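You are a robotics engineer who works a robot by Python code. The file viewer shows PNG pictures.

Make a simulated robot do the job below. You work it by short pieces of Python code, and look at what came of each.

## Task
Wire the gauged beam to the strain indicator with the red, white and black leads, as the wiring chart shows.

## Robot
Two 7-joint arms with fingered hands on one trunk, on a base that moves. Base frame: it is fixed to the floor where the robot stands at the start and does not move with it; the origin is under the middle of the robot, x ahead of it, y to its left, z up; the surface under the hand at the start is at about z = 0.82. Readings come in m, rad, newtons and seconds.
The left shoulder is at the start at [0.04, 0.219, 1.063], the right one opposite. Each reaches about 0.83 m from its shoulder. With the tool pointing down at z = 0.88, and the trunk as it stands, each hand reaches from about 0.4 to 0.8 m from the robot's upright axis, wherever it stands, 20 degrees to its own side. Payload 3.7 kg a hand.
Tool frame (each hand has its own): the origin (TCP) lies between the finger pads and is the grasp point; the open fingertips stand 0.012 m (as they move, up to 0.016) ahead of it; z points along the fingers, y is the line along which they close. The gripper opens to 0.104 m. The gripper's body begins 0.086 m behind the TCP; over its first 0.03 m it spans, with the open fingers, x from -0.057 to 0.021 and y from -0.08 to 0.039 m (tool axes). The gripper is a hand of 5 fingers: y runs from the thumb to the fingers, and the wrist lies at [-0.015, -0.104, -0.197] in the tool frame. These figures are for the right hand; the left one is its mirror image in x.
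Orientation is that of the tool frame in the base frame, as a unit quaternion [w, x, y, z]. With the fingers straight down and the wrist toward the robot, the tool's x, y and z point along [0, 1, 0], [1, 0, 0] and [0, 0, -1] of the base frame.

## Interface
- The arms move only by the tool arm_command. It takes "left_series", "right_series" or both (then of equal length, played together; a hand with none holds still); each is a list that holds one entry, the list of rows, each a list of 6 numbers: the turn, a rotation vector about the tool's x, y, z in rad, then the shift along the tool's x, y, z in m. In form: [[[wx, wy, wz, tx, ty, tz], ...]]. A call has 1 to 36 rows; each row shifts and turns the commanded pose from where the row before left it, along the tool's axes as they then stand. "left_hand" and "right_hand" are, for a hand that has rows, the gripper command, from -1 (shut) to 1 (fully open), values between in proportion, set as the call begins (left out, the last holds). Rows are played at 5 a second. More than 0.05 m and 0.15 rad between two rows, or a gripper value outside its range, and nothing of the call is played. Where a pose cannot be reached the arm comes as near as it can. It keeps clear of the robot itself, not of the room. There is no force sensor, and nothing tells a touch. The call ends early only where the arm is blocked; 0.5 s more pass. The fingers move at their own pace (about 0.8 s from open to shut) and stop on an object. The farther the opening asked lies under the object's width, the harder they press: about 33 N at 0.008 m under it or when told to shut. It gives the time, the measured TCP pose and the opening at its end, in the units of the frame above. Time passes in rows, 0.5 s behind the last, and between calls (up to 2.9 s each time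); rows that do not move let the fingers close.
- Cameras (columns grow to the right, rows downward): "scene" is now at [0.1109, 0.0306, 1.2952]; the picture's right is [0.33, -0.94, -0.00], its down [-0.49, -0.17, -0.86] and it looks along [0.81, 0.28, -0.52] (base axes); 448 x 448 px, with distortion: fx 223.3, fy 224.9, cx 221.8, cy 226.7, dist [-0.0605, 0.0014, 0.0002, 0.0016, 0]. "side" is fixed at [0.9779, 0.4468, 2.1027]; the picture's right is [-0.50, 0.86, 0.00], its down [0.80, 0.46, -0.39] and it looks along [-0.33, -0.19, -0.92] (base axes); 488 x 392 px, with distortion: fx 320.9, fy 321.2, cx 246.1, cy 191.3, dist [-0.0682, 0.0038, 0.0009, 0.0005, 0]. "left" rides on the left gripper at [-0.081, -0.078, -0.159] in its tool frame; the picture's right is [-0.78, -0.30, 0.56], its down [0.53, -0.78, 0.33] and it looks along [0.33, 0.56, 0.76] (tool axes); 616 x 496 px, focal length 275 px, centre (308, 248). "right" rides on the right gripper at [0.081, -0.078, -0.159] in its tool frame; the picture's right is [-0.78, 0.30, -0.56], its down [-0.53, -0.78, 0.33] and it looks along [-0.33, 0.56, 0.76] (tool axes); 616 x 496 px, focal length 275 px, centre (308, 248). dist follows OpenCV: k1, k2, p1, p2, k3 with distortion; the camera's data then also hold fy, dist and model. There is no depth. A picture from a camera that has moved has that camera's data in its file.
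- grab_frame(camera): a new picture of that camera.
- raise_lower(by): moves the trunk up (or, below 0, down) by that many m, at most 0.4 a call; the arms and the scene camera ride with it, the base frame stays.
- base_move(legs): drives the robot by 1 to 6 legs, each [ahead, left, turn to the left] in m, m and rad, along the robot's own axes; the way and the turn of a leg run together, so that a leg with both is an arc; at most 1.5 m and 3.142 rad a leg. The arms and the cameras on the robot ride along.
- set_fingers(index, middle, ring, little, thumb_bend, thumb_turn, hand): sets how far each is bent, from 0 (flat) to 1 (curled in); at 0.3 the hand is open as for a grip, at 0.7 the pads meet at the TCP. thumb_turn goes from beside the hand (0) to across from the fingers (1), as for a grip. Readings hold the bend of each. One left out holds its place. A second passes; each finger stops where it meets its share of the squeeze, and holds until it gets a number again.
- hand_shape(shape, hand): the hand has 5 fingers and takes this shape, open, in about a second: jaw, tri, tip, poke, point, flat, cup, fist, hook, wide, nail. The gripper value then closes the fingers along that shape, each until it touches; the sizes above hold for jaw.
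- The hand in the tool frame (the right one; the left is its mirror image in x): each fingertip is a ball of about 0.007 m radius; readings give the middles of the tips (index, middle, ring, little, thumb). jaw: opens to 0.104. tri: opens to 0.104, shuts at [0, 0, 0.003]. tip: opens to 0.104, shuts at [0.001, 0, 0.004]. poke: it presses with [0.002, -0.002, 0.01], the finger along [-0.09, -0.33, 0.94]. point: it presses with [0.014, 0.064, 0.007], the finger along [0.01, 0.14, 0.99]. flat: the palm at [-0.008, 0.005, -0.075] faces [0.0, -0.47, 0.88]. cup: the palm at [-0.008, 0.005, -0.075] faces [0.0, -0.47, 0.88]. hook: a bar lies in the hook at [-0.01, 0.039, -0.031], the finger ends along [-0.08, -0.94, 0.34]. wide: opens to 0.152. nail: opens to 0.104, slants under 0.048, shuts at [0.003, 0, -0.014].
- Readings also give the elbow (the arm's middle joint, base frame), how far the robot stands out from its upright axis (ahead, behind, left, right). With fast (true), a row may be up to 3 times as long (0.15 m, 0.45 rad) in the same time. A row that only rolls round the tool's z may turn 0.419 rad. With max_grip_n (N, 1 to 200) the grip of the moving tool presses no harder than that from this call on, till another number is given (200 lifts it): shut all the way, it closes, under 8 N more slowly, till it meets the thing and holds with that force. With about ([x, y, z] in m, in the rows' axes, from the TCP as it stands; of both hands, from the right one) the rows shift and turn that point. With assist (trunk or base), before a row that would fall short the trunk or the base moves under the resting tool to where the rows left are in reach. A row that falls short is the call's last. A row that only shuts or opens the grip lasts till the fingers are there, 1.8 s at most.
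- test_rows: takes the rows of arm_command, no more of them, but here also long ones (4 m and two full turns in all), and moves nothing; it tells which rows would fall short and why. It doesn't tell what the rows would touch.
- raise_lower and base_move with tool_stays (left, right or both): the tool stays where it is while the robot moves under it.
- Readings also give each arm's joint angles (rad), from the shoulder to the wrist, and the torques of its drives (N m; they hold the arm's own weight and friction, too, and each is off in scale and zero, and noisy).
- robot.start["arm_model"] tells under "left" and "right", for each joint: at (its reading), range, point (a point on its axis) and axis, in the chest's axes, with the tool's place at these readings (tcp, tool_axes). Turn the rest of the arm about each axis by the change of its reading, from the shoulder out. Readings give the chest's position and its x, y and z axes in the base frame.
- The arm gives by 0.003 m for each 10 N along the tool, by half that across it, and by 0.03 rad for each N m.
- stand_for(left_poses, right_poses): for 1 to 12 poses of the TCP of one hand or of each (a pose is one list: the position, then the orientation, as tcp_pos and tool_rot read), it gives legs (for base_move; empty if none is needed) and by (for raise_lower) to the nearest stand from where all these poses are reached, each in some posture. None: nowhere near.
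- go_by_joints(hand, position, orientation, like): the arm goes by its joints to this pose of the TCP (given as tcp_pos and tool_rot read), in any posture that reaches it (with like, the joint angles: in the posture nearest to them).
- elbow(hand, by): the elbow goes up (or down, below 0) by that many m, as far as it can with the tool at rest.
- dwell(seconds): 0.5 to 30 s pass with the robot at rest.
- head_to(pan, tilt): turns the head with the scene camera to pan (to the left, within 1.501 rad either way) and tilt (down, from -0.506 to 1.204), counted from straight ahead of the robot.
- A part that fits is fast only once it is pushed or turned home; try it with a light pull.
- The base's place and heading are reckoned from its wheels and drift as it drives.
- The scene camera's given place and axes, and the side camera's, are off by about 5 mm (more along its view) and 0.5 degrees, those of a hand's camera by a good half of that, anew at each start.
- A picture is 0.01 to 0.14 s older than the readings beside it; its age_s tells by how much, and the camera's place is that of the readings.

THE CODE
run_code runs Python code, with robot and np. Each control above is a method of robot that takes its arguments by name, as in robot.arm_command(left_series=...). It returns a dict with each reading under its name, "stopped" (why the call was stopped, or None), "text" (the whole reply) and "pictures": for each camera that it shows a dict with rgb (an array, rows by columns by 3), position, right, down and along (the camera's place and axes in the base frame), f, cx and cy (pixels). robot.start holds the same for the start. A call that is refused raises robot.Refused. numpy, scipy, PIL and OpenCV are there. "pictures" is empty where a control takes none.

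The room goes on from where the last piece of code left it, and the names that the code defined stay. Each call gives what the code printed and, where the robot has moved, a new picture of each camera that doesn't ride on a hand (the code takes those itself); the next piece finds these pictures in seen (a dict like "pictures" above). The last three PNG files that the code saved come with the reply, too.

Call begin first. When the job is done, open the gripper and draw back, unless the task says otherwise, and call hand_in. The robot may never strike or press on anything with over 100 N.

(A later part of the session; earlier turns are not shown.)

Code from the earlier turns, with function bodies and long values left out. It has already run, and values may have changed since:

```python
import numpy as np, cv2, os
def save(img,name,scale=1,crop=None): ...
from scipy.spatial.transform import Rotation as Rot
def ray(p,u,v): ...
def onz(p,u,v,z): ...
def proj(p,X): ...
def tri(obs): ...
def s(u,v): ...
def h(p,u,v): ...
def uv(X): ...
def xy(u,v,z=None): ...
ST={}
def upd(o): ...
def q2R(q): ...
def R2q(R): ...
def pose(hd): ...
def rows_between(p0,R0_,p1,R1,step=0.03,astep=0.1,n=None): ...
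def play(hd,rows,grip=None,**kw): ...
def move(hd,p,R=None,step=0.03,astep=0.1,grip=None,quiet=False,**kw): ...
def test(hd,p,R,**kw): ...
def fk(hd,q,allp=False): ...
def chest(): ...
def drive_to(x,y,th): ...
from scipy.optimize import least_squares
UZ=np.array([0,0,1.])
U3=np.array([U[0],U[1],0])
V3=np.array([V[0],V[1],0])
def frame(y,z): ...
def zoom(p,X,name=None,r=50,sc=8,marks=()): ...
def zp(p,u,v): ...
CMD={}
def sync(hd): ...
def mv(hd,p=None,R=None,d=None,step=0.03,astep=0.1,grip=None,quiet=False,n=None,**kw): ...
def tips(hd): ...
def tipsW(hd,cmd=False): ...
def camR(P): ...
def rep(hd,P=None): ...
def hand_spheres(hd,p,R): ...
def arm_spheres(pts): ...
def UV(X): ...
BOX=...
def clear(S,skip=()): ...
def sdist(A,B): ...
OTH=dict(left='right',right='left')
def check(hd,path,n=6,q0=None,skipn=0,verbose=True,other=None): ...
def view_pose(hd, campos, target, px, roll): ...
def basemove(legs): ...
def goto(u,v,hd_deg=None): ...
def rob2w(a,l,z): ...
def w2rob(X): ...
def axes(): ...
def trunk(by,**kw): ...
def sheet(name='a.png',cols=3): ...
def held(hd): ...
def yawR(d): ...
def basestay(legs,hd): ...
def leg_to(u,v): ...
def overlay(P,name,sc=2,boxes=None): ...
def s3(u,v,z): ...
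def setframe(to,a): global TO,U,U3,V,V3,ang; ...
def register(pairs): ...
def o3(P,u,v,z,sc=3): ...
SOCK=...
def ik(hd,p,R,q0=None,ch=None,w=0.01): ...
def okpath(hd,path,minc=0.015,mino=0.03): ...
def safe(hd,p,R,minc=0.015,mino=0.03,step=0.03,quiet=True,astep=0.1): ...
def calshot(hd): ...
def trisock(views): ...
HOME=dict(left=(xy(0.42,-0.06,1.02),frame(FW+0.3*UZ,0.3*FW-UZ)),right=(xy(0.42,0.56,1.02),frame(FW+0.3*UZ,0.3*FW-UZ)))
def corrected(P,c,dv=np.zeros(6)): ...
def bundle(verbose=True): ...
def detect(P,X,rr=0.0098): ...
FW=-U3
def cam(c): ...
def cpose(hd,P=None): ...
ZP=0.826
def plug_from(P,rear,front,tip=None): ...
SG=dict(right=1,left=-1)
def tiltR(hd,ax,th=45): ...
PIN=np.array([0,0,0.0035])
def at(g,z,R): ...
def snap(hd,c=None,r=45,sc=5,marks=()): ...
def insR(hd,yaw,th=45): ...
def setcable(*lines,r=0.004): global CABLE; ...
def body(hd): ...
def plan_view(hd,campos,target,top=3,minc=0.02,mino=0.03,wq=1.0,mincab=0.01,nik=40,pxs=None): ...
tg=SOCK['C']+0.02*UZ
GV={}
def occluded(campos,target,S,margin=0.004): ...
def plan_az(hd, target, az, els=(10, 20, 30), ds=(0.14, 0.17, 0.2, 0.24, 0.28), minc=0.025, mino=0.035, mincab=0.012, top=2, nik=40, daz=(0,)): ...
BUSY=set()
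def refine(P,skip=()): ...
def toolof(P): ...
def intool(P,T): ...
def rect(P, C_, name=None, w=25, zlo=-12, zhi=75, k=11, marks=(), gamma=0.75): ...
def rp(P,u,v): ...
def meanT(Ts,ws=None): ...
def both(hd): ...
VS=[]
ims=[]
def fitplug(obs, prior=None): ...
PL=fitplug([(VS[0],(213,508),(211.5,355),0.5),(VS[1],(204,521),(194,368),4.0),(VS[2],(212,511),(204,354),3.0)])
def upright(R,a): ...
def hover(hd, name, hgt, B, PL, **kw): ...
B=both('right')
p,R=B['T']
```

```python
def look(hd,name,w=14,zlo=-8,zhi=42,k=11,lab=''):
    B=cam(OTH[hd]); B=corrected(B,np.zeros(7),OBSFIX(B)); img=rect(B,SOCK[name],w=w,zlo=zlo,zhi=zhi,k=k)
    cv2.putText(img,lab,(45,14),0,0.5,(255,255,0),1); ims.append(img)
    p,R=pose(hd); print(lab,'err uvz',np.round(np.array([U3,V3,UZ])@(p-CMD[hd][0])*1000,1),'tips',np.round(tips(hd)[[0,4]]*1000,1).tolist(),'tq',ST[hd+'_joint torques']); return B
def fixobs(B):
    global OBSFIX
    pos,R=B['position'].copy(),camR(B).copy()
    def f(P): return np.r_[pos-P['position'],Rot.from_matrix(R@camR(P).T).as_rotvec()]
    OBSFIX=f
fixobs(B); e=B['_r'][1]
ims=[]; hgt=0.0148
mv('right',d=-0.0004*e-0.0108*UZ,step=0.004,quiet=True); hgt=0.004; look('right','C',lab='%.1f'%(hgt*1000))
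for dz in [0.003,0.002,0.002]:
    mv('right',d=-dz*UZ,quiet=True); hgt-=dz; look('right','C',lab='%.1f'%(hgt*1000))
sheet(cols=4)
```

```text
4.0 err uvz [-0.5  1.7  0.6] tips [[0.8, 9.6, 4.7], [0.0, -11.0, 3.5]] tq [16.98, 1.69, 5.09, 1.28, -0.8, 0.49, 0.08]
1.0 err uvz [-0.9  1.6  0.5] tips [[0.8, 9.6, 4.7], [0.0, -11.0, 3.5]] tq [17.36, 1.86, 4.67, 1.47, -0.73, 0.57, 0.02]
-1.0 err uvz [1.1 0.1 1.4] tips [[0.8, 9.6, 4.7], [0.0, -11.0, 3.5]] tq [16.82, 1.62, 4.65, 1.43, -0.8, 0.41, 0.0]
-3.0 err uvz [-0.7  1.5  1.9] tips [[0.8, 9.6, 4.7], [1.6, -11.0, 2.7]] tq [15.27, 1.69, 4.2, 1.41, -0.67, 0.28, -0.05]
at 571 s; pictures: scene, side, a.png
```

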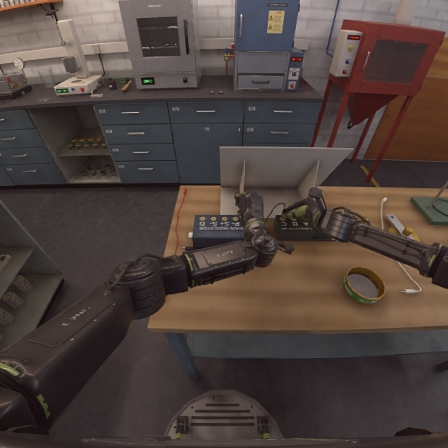

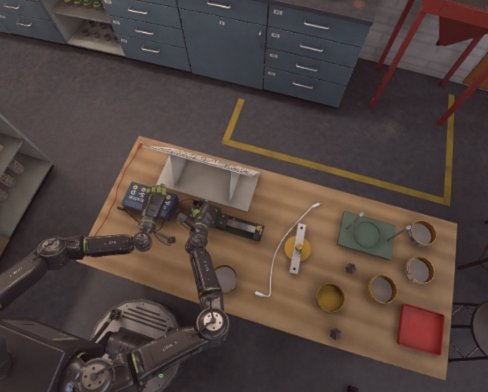

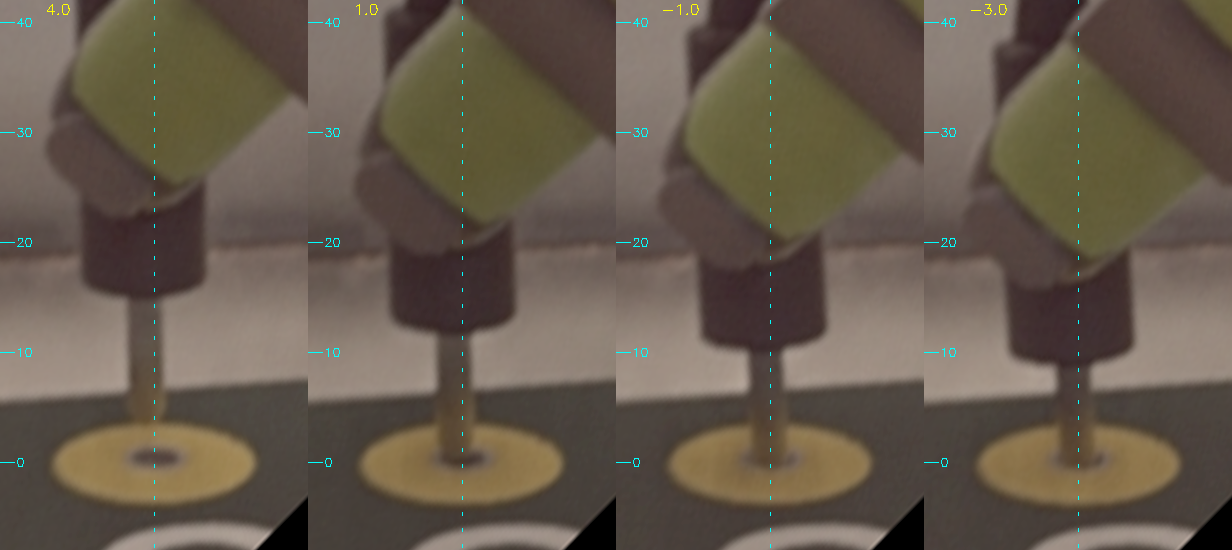

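```python
ims=[]
mv('right',d=0.0013*e,quiet=True); look('right','C',lab='%.1f'%(hgt*1000))
for dz in [0.002,0.002,0.002]:
    mv('right',d=-dz*UZ,quiet=True); hgt-=dz; look('right','C',lab='%.1f'%(hgt*1000))
sheet(cols=4)
```

```text
-3.0 err uvz [0.6 1.7 1.1] tips [[0.9, 10.1, 4.0], [1.4, -10.7, 3.1]] tq [16.64, 2.67, 4.78, 0.93, -0.62, 0.22, -0.11]
-5.0 err uvz [0.1 0.4 2.9] tips [[0.9, 10.1, 4.0], [1.4, -10.7, 3.1]] tq [14.86, 1.81, 3.87, 1.32, -0.59, 0.1, -0.15]
-7.0 err uvz [-1.2  0.7  0.4] tips [[1.0, 9.4, 4.1], [1.4, -10.7, 3.1]] tq [14.94, 2.41, 3.82, 0.9, -0.73, 0.23, -0.09]
-9.0 err uvz [-0.4  2.4  1.7] tips [[1.0, 9.4, 4.1], [1.4, -10.7, 3.1]] tq [14.57, 2.08, 3.49, 0.9, -0.56, 0.11, -0.16]
at 573 s; pictures: scene, side, a.png
```

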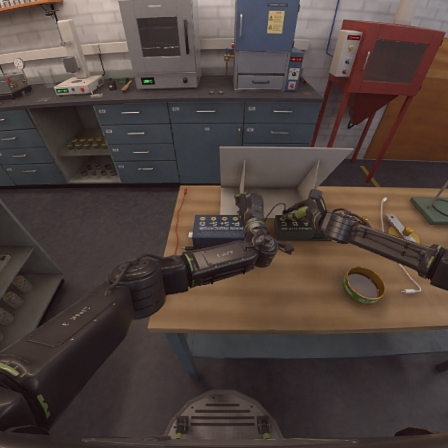

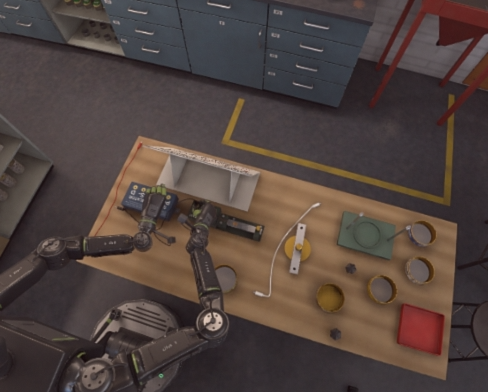

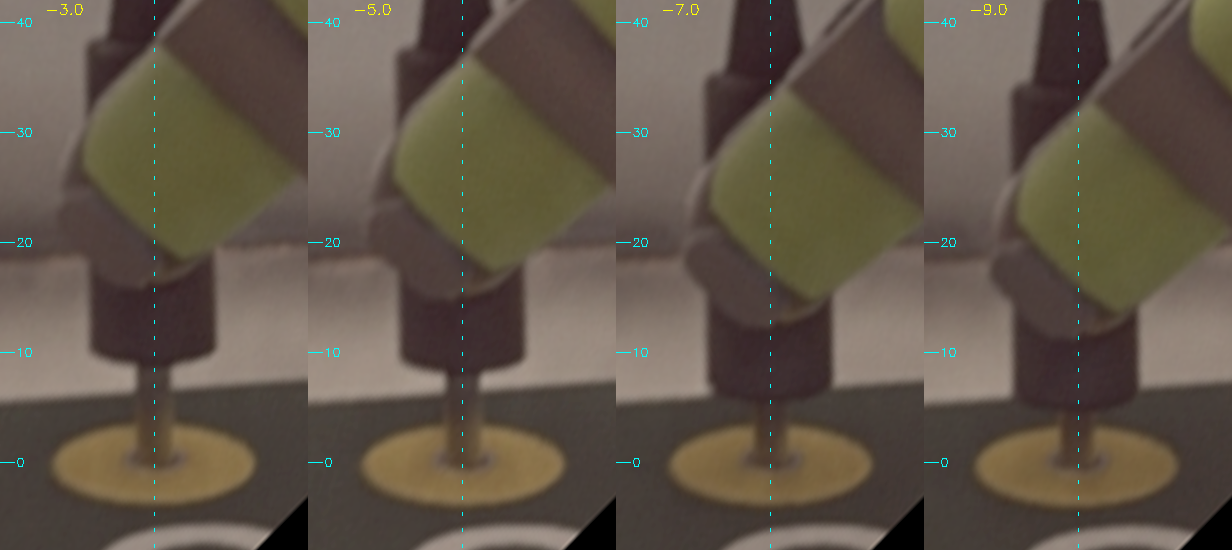

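```python
ims=[]
for dz in [0.003,0.002,0.002,0.0015]:
    mv('right',d=-dz*UZ,quiet=True); hgt-=dz; B=look('right','C',lab='%.1f'%(hgt*1000))
sheet(cols=4); save(B,'b.png',3,(350,0,616,250))
```

```text
-12.0 err uvz [-0.7  2.   2.4] tips [[1.0, 9.4, 4.1], [1.4, -10.7, 3.1]] tq [12.69, 1.27, 2.85, 0.85, -0.45, -0.1, -0.21]
-14.0 err uvz [0.9 4.3 0.7] tips [[1.3, 4.3, 3.9], [-0.7, -4.9, 0.7]] tq [15.57, -0.22, 4.0, 2.61, -0.57, 1.09, -0.04]
-16.0 err uvz [0.3 3.7 0.8] tips [[2.3, 5.5, 3.3], [-0.7, -6.3, 0.7]] tq [15.77, 0.41, 4.16, 3.2, -0.58, 1.09, -0.06]
-17.5 err uvz [-0.7  2.3  0.9] tips [[2.3, 5.5, 3.3], [-0.7, -6.3, 0.7]] tq [15.4, -0.41, 3.71, 2.68, -0.48, 1.18, -0.11]
at 576 s; pictures: scene, side, a.png, b.png
```

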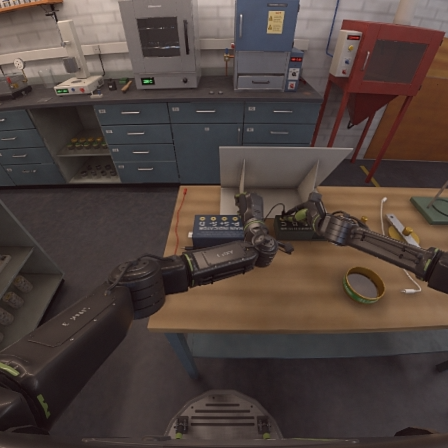

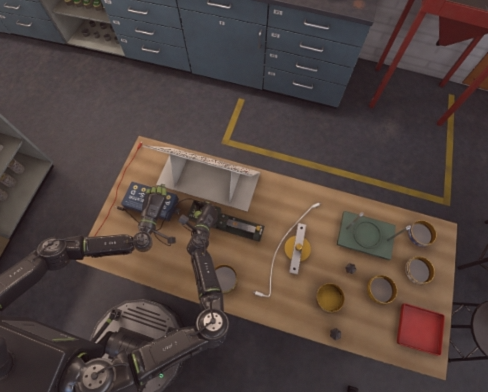

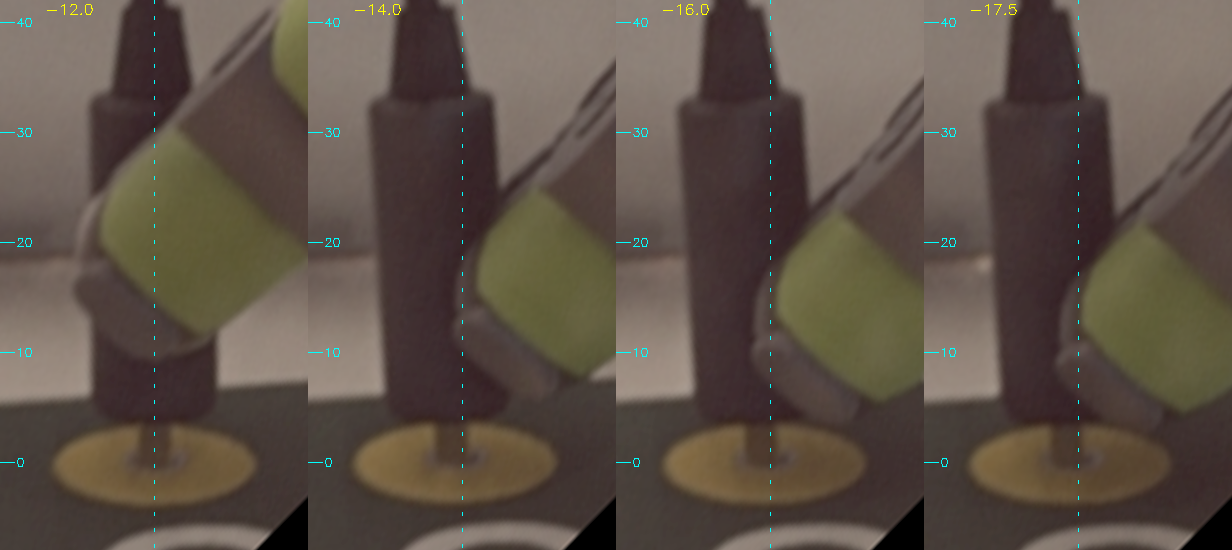

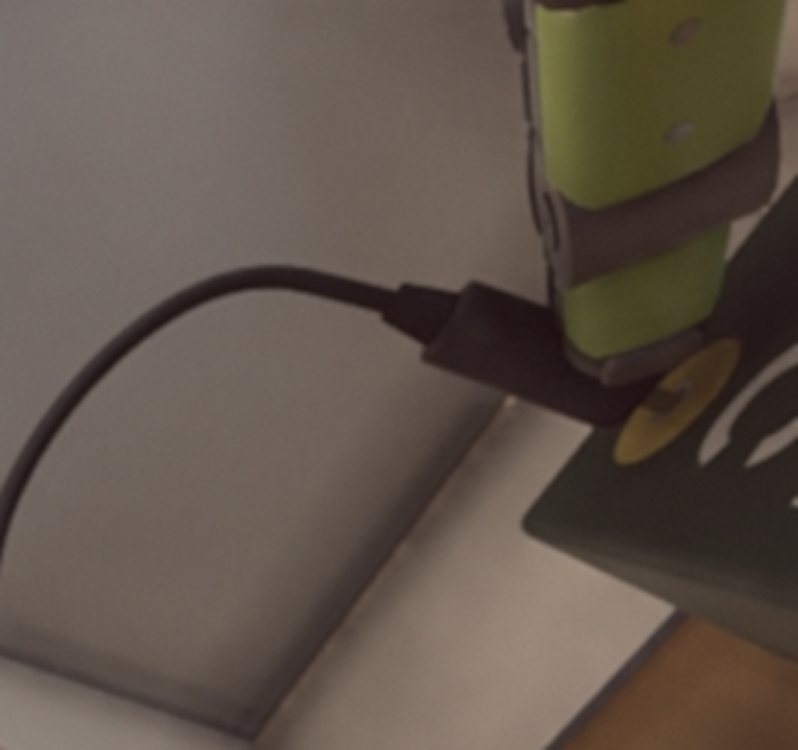

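```python
ims=[]
mv('right',grip=-0.6,n=3,quiet=True); look('right','C',lab='open',zhi=55)
Rp=insR('right',30)
def cmd_for(hd,Xw,R,off):  # command that puts the pinch's middle at Xw, given the usual offset measured-commanded
    return np.array(Xw)-R@np.array([SG[hd]*0.0007,-0.0004,0.0037])-off
offR=np.array([0,1.7,1.0])@np.array([U3,V3,UZ])/1000
mv('right',d=0.008*UZ,step=0.004,quiet=True)
mv('right',cmd_for('right',SOCK['C']+0.040*UZ,Rp,offR),Rp,step=0.004,astep=0.03,quiet=True); look('right','C',lab='up',zhi=55)
P=cam('right'); zoom(P,(302,302),'b.png',r=45,sc=8,marks=[SOCK['C']+0.0337*UZ,SOCK['C']+0.040*UZ,*tipsW('right')[[0,4]]])
sheet(cols=2)
```

```text
open err uvz [-1.5  0.2 -1. ] tips [[-0.5, 18.1, 5.2], [0.4, -18.8, 2.4]] tq [17.12, 2.6, 4.29, 1.27, -0.66, 0.51, -0.07]
up err uvz [-0.7  1.5  1.3] tips [[-0.5, 18.1, 5.2], [0.4, -18.8, 2.4]] tq [18.15, 0.51, 4.3, 0.66, -0.64, 0.45, -0.12]
b.png origin 257 257 scale 8
at 580 s; pictures: scene, side, b.png, a.png
```

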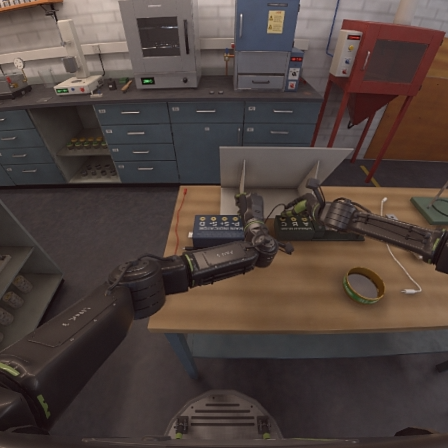

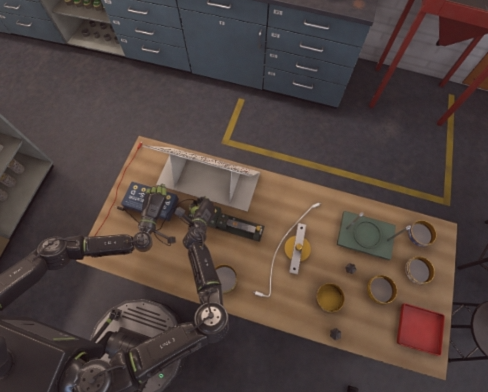

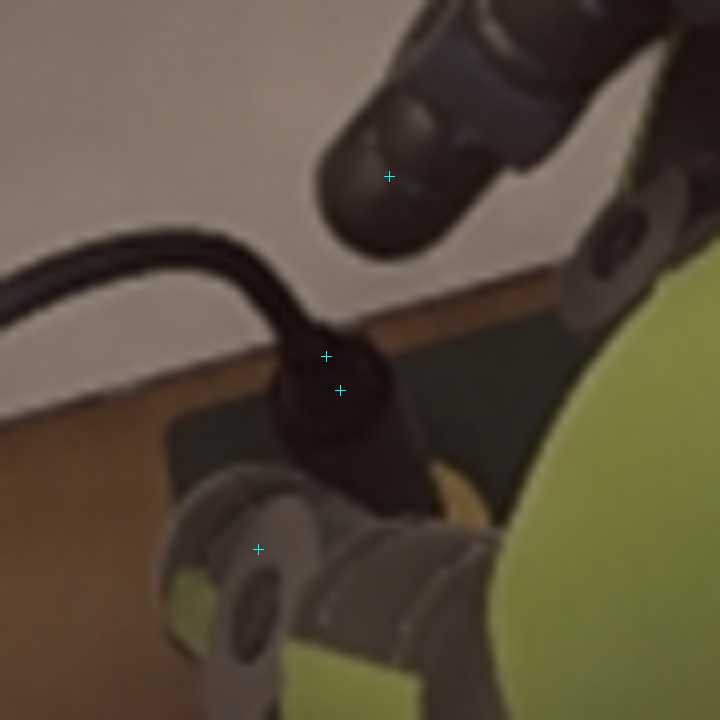

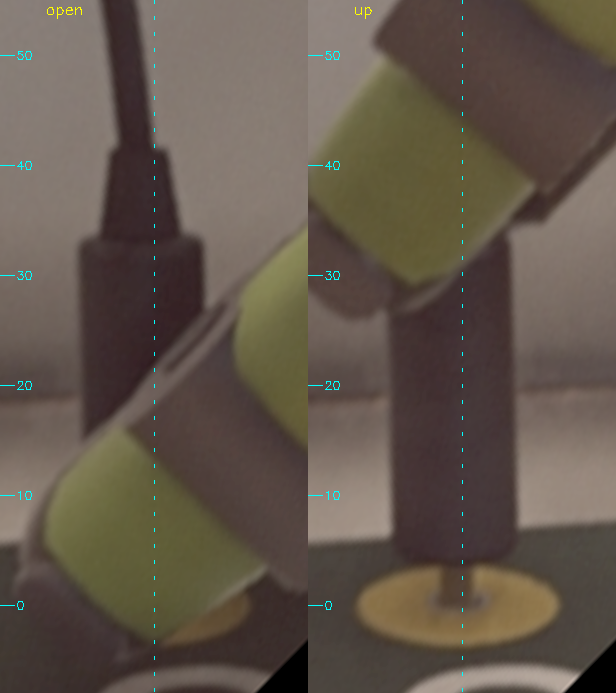

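```python
ims=[]
mv('right',d=-0.0007*e,quiet=True)
mv('right',grip=-1,max_grip_n=12,n=5,quiet=True); look('right','C',lab='shut',zhi=50)
hh=0.040
for dz in [0.002,0.002,0.002]:
    mv('right',d=-dz*UZ,quiet=True); hh-=dz; B=look('right','C',lab='%.1f'%(hh*1000),zhi=50)
sheet(cols=4)
```

```text
shut err uvz [-0.7  2.5 -0.4] tips [[3.7, 5.8, 4.3], [0.5, -9.5, 2.9]] tq [17.09, 0.52, 4.34, 1.36, -0.65, 0.65, -0.08]
38.0 err uvz [-0.8  2.1  1.4] tips [[3.7, 5.8, 4.3], [0.5, -9.5, 2.9]] tq [15.83, 0.75, 3.66, 2.06, -0.55, 0.6, -0.11]
36.0 err uvz [-1.   1.3  4.1] tips [[3.7, 5.8, 4.3], [0.5, -9.5, 2.9]] tq [13.89, 0.28, 3.2, 0.88, -0.26, 0.4, -0.27]
34.0 err uvz [-1.3  1.1  5.7] tips [[3.7, 5.8, 4.3], [1.7, -9.2, 3.3]] tq [12.26, 0.68, 2.42, 1.45, -0.22, 0.04, -0.41]
at 584 s; pictures: scene, side, a.png
```

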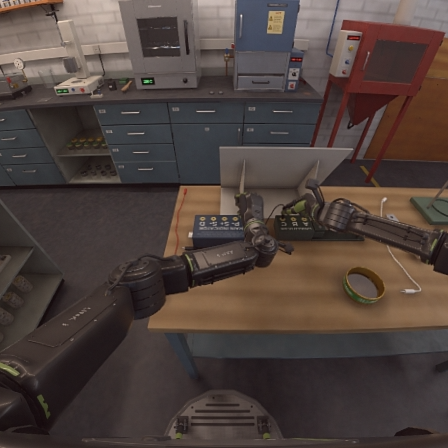

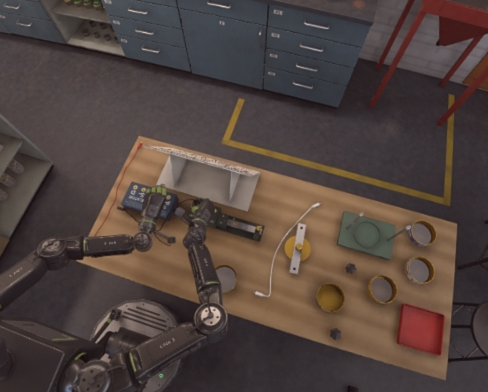

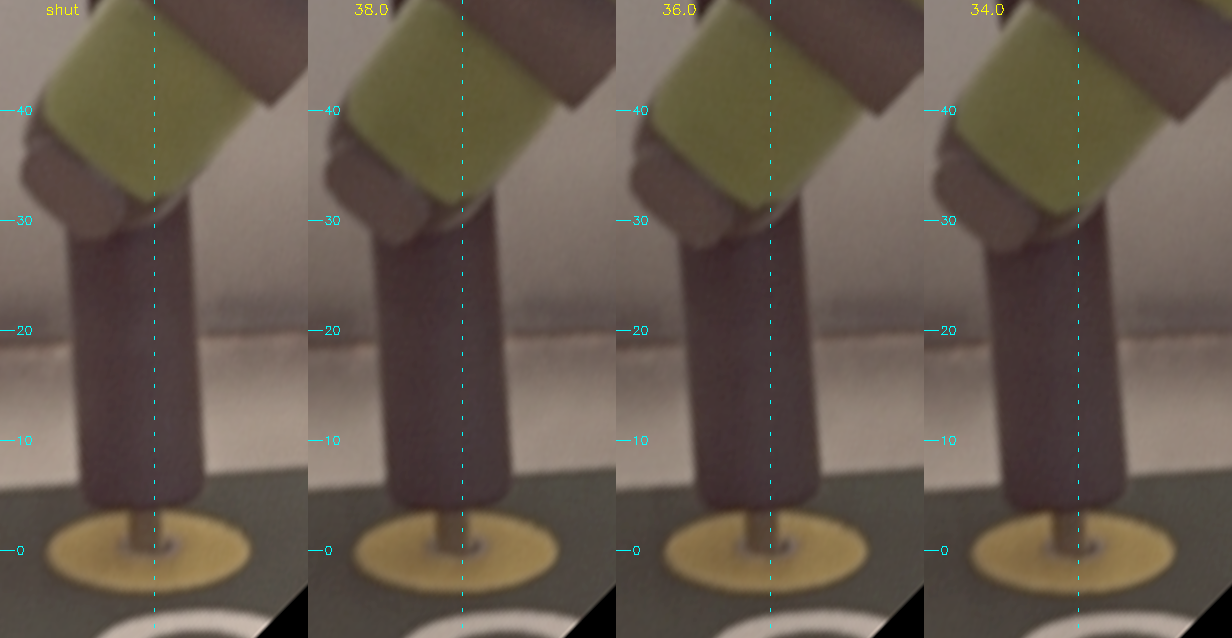

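```python
ims=[]
mv('right',d=0.0015*e,quiet=True); look('right','C',lab='r1.5',zhi=50)
mv('right',d=0.0012*e,quiet=True); look('right','C',lab='r2.7',zhi=50)
for dz in [0.002,0.002]:
    mv('right',d=-dz*UZ+0.0003*e,quiet=True); hh-=dz; B=look('right','C',lab='%.1f'%(hh*1000),zhi=50)
sheet(cols=4)
P=refine(cam('right')); zoom(P,(302,302),'b.png',r=45,sc=8,marks=[SOCK['C'],SOCK['C']+0.0337*UZ,SOCK['C']+0.043*UZ,*tipsW('right')[[0,4]]])
print(uv(tipsW('right')[[0,4]].mean(0))-uv(SOCK['C']))
```

```text
r1.5 err uvz [-1.2  0.   5.6] tips [[3.7, 5.8, 4.3], [1.7, -9.2, 3.3]] tq [11.79, 1.38, 1.73, 0.78, -0.2, -0.36, -0.37]
r2.7 err uvz [-1.3  0.6  4.7] tips [[3.7, 5.8, 4.3], [1.7, -9.2, 3.3]] tq [12.86, 1.05, 2.68, 1.16, -0.33, -0.36, -0.34]
32.0 err uvz [-1.2  0.5  6.2] tips [[3.7, 5.8, 4.3], [1.7, -9.2, 3.3]] tq [10.37, 0.99, 1.48, 0.25, -0.37, -0.62, -0.35]
30.0 err uvz [-1.7  0.   7.4] tips [[3.7, 5.8, 4.3], [1.7, -9.2, 3.3]] tq [10.01, 1.49, 0.87, -0.07, -0.26, -0.8, -0.39]
  refine right [ 0.2 -0.2  0. ] {'P-': [0.0, -0.0], 'P+': [-0.0, 0.1]}
b.png origin 257 257 scale 8
[-0.0008 -0.0011  0.0378]
at 585 s; pictures: scene, side, a.png, b.png
```

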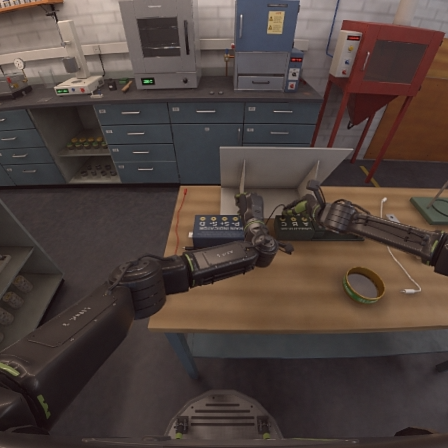

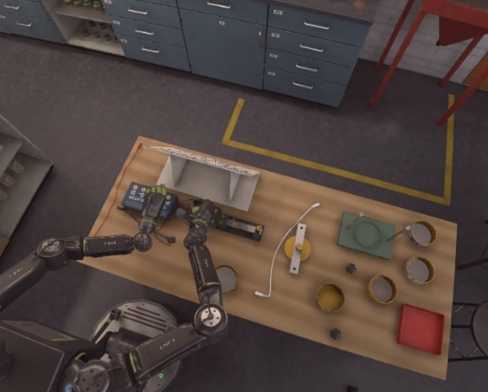

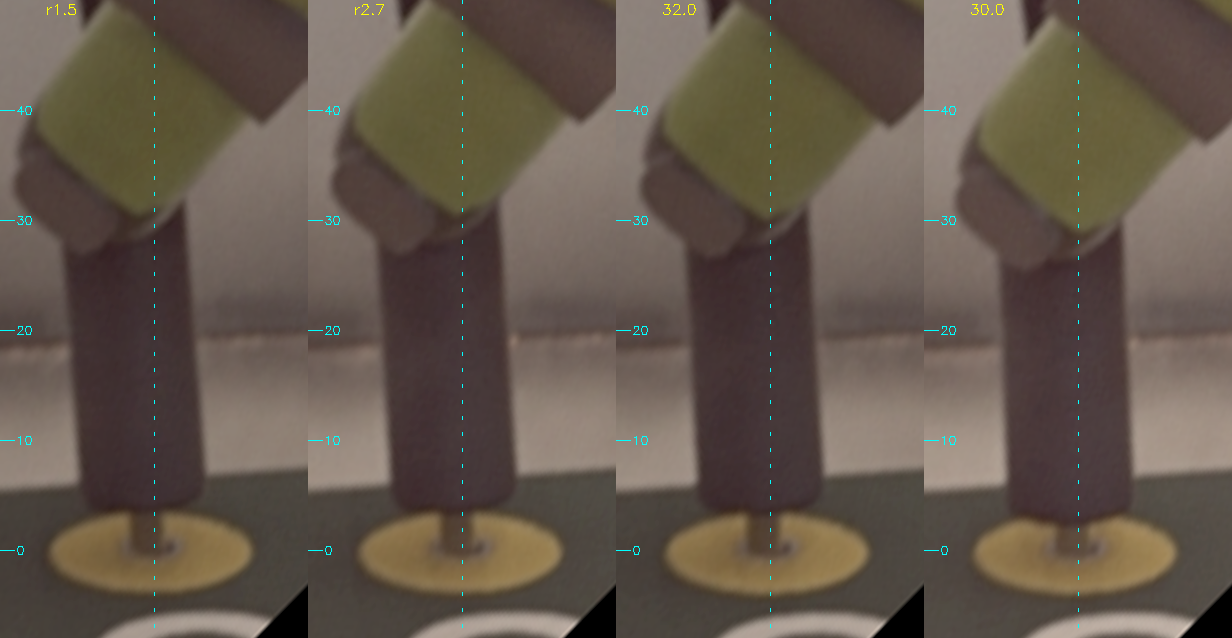

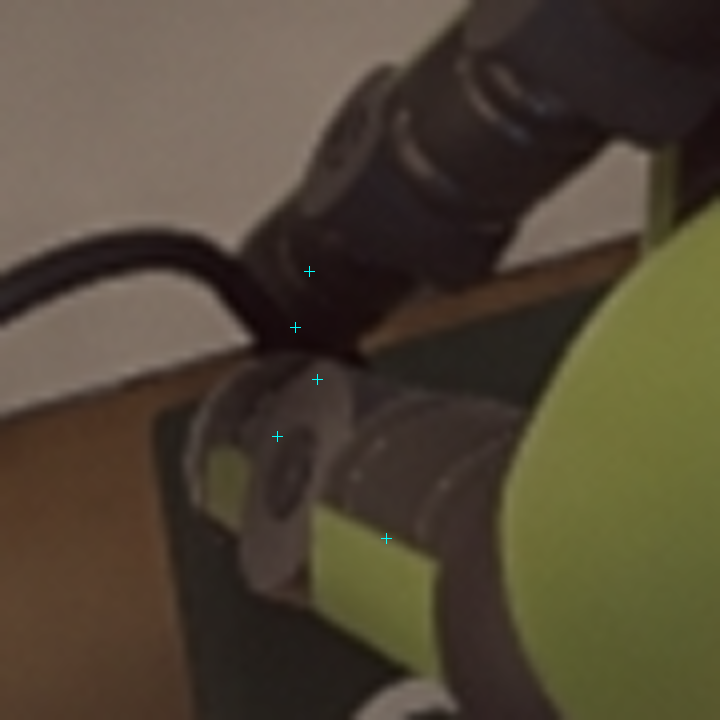

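```python
ims=[]
for dz in [0.002,0.002,0.002,0.002]:
    mv('right',d=-dz*UZ+0.0004*e,quiet=True); hh-=dz; B=look('right','C',lab='%.1f'%(hh*1000),zhi=50)
    if ST['right_joint torques'][0]<2: break
sheet(cols=4)
```

```text
28.0 err uvz [-2.1  0.9  6.4] tips [[3.7, 5.8, 4.3], [1.9, -9.0, 3.2]] tq [11.4, 0.95, 1.71, -0.08, -0.42, -0.6, -0.36]
26.0 err uvz [-2.2  0.1  8.3] tips [[3.7, 5.8, 4.3], [1.9, -9.0, 3.2]] tq [10.27, 2.1, 2.06, -0.01, -0.37, -0.77, -0.44]
24.0 err uvz [-2.1 -0.1  9.9] tips [[3.7, 5.8, 4.3], [1.9, -9.0, 3.2]] tq [8.4, 0.81, 0.9, -0.13, -0.3, -1.14, -0.47]
22.0 err uvz [-1.7  0.5 10.8] tips [[3.7, 5.8, 4.3], [1.9, -9.0, 3.2]] tq [6.8, 0.47, 0.17, -0.51, -0.29, -1.29, -0.55]
at 587 s; pictures: scene, side, a.png
```

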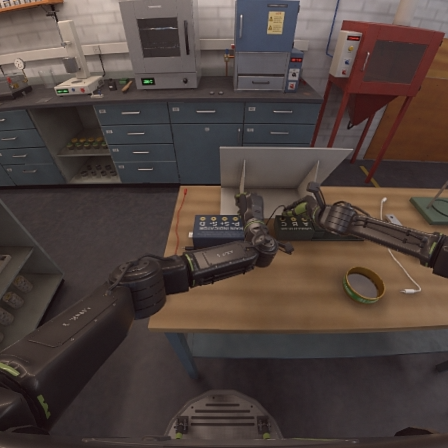

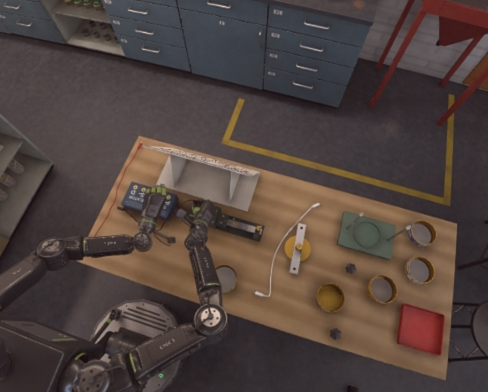

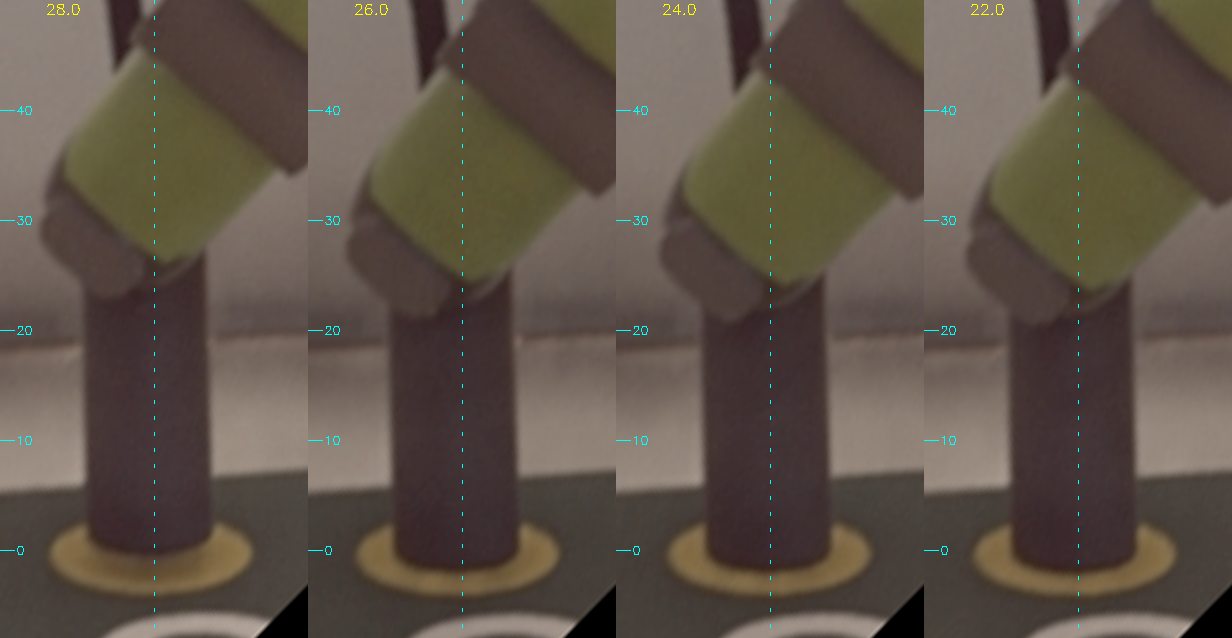

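```python
ims=[]
mv('right',d=0.0115*UZ-0.0035*e,step=0.003,quiet=True); look('right','C',lab='unload',zhi=50)
mv('right',d=0.0025*UZ-0.0004*e,quiet=True); look('right','C',lab='pull',zhi=50)
mv('right',d=-0.009*UZ+0.0025*e,step=0.003,quiet=True); look('right','C',lab='press',zhi=50)
mv('right',d=0.0065*UZ-0.002*e,step=0.003,quiet=True)
mv('right',grip=-0.5,n=3,quiet=True)
R_=CMD['right'][1]; back=-R_[:,2]; back[2]=0; back/=np.linalg.norm(back)
mv('right',d=0.03*back+0.015*UZ,step=0.01,quiet=True); B=look('right','C',lab='free',zhi=50)
sheet(cols=4); save(B,'b.png',2)
```

```text
unload err uvz [-0.5  2.1  1. ] tips [[3.7, 5.8, 4.3], [1.1, -8.9, 2.5]] tq [16.02, 0.73, 3.81, 1.71, -0.54, 0.59, -0.08]
pull err uvz [-0.6  1.9 -1.4] tips [[3.7, 5.8, 4.3], [0.2, -7.9, 2.7]] tq [19.71, 0.68, 5.37, 2.22, -0.63, 1.1, 0.01]
press err uvz [-1.8  0.7  6.2] tips [[3.7, 5.8, 4.3], [0.2, -7.9, 2.7]] tq [12.14, 1.1, 2.1, 0.35, -0.33, -0.36, -0.32]
free err uvz [-0.5  1.2  1.2] tips [[0.1, 21.2, 4.0], [0.3, -20.8, 3.1]] tq [16.77, 1.53, 4.97, 1.03, -0.76, 0.37, 0.03]
at 594 s; pictures: scene, side, a.png, b.png
```

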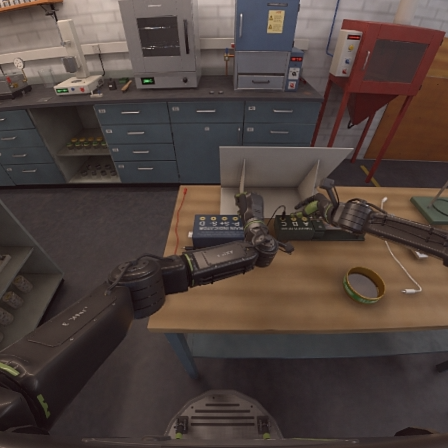

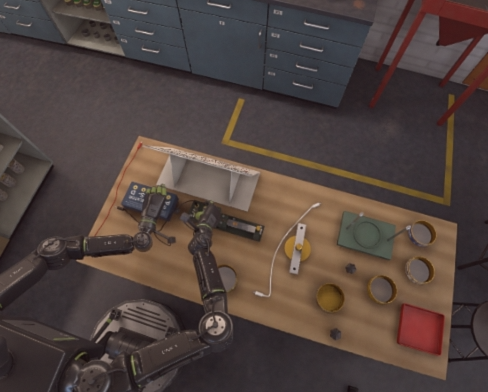

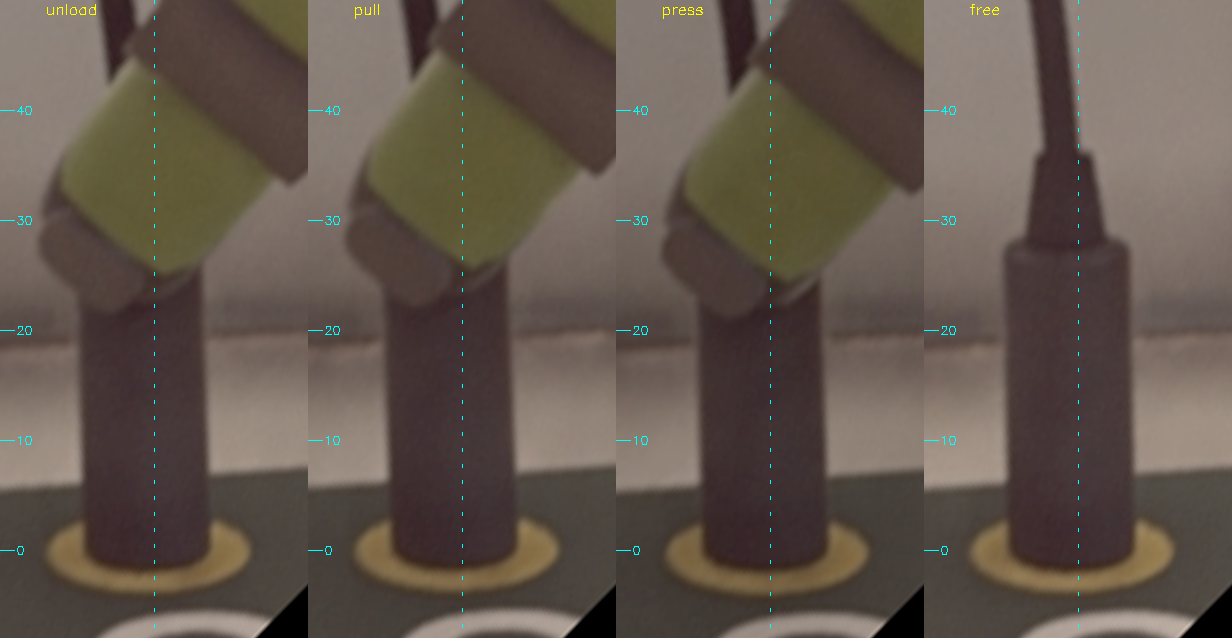

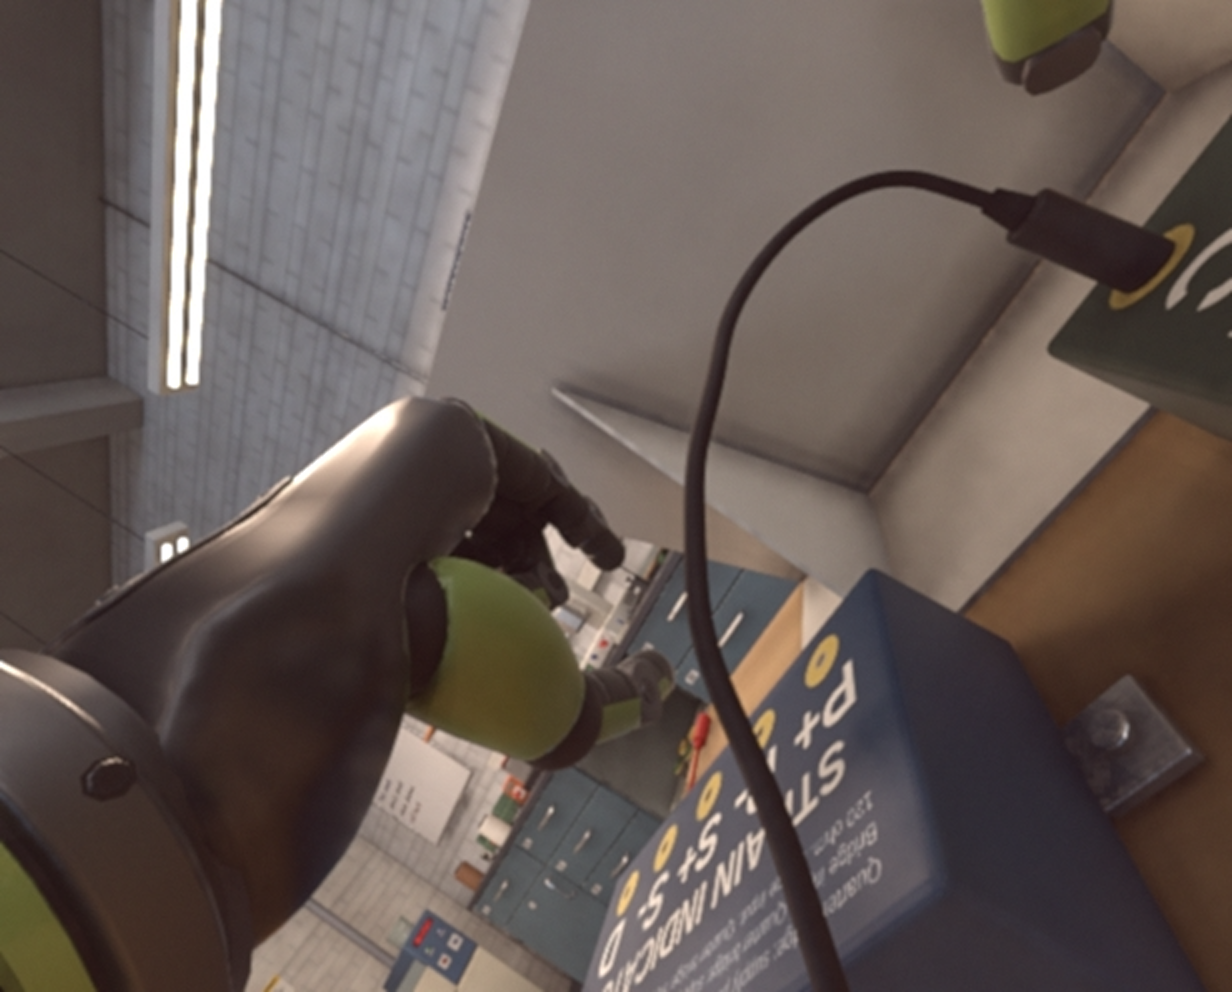

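```python
BUSY.add('C'); BOX['plugC']=([0.248,0.394,0.87],[0.26,0.406,0.93])
mv('right',d=0.05*UZ+0.03*U3+0.02*V3,quiet=True); print(safe('right',*HOME['right']))
mv('left',d=0.06*UZ-0.03*V3+0.02*U3,quiet=True)
pb=xy(0.36,0.08,ZP)
print(safe('left',pb-0.055*V3+0.11*UZ+0.02*U3,frame(FW,-UZ)))
B1=cam('left'); zoom(B1,pb,'a.png',r=60,marks=[pb]); save(B1,'b.png',2); save(cam('scene'),'c.png',5,(150,150,400,330))
```

```text
True
True
a.png origin 349 222 scale 8
at 601 s; pictures: scene, side, a.png, b.png, c.png
```

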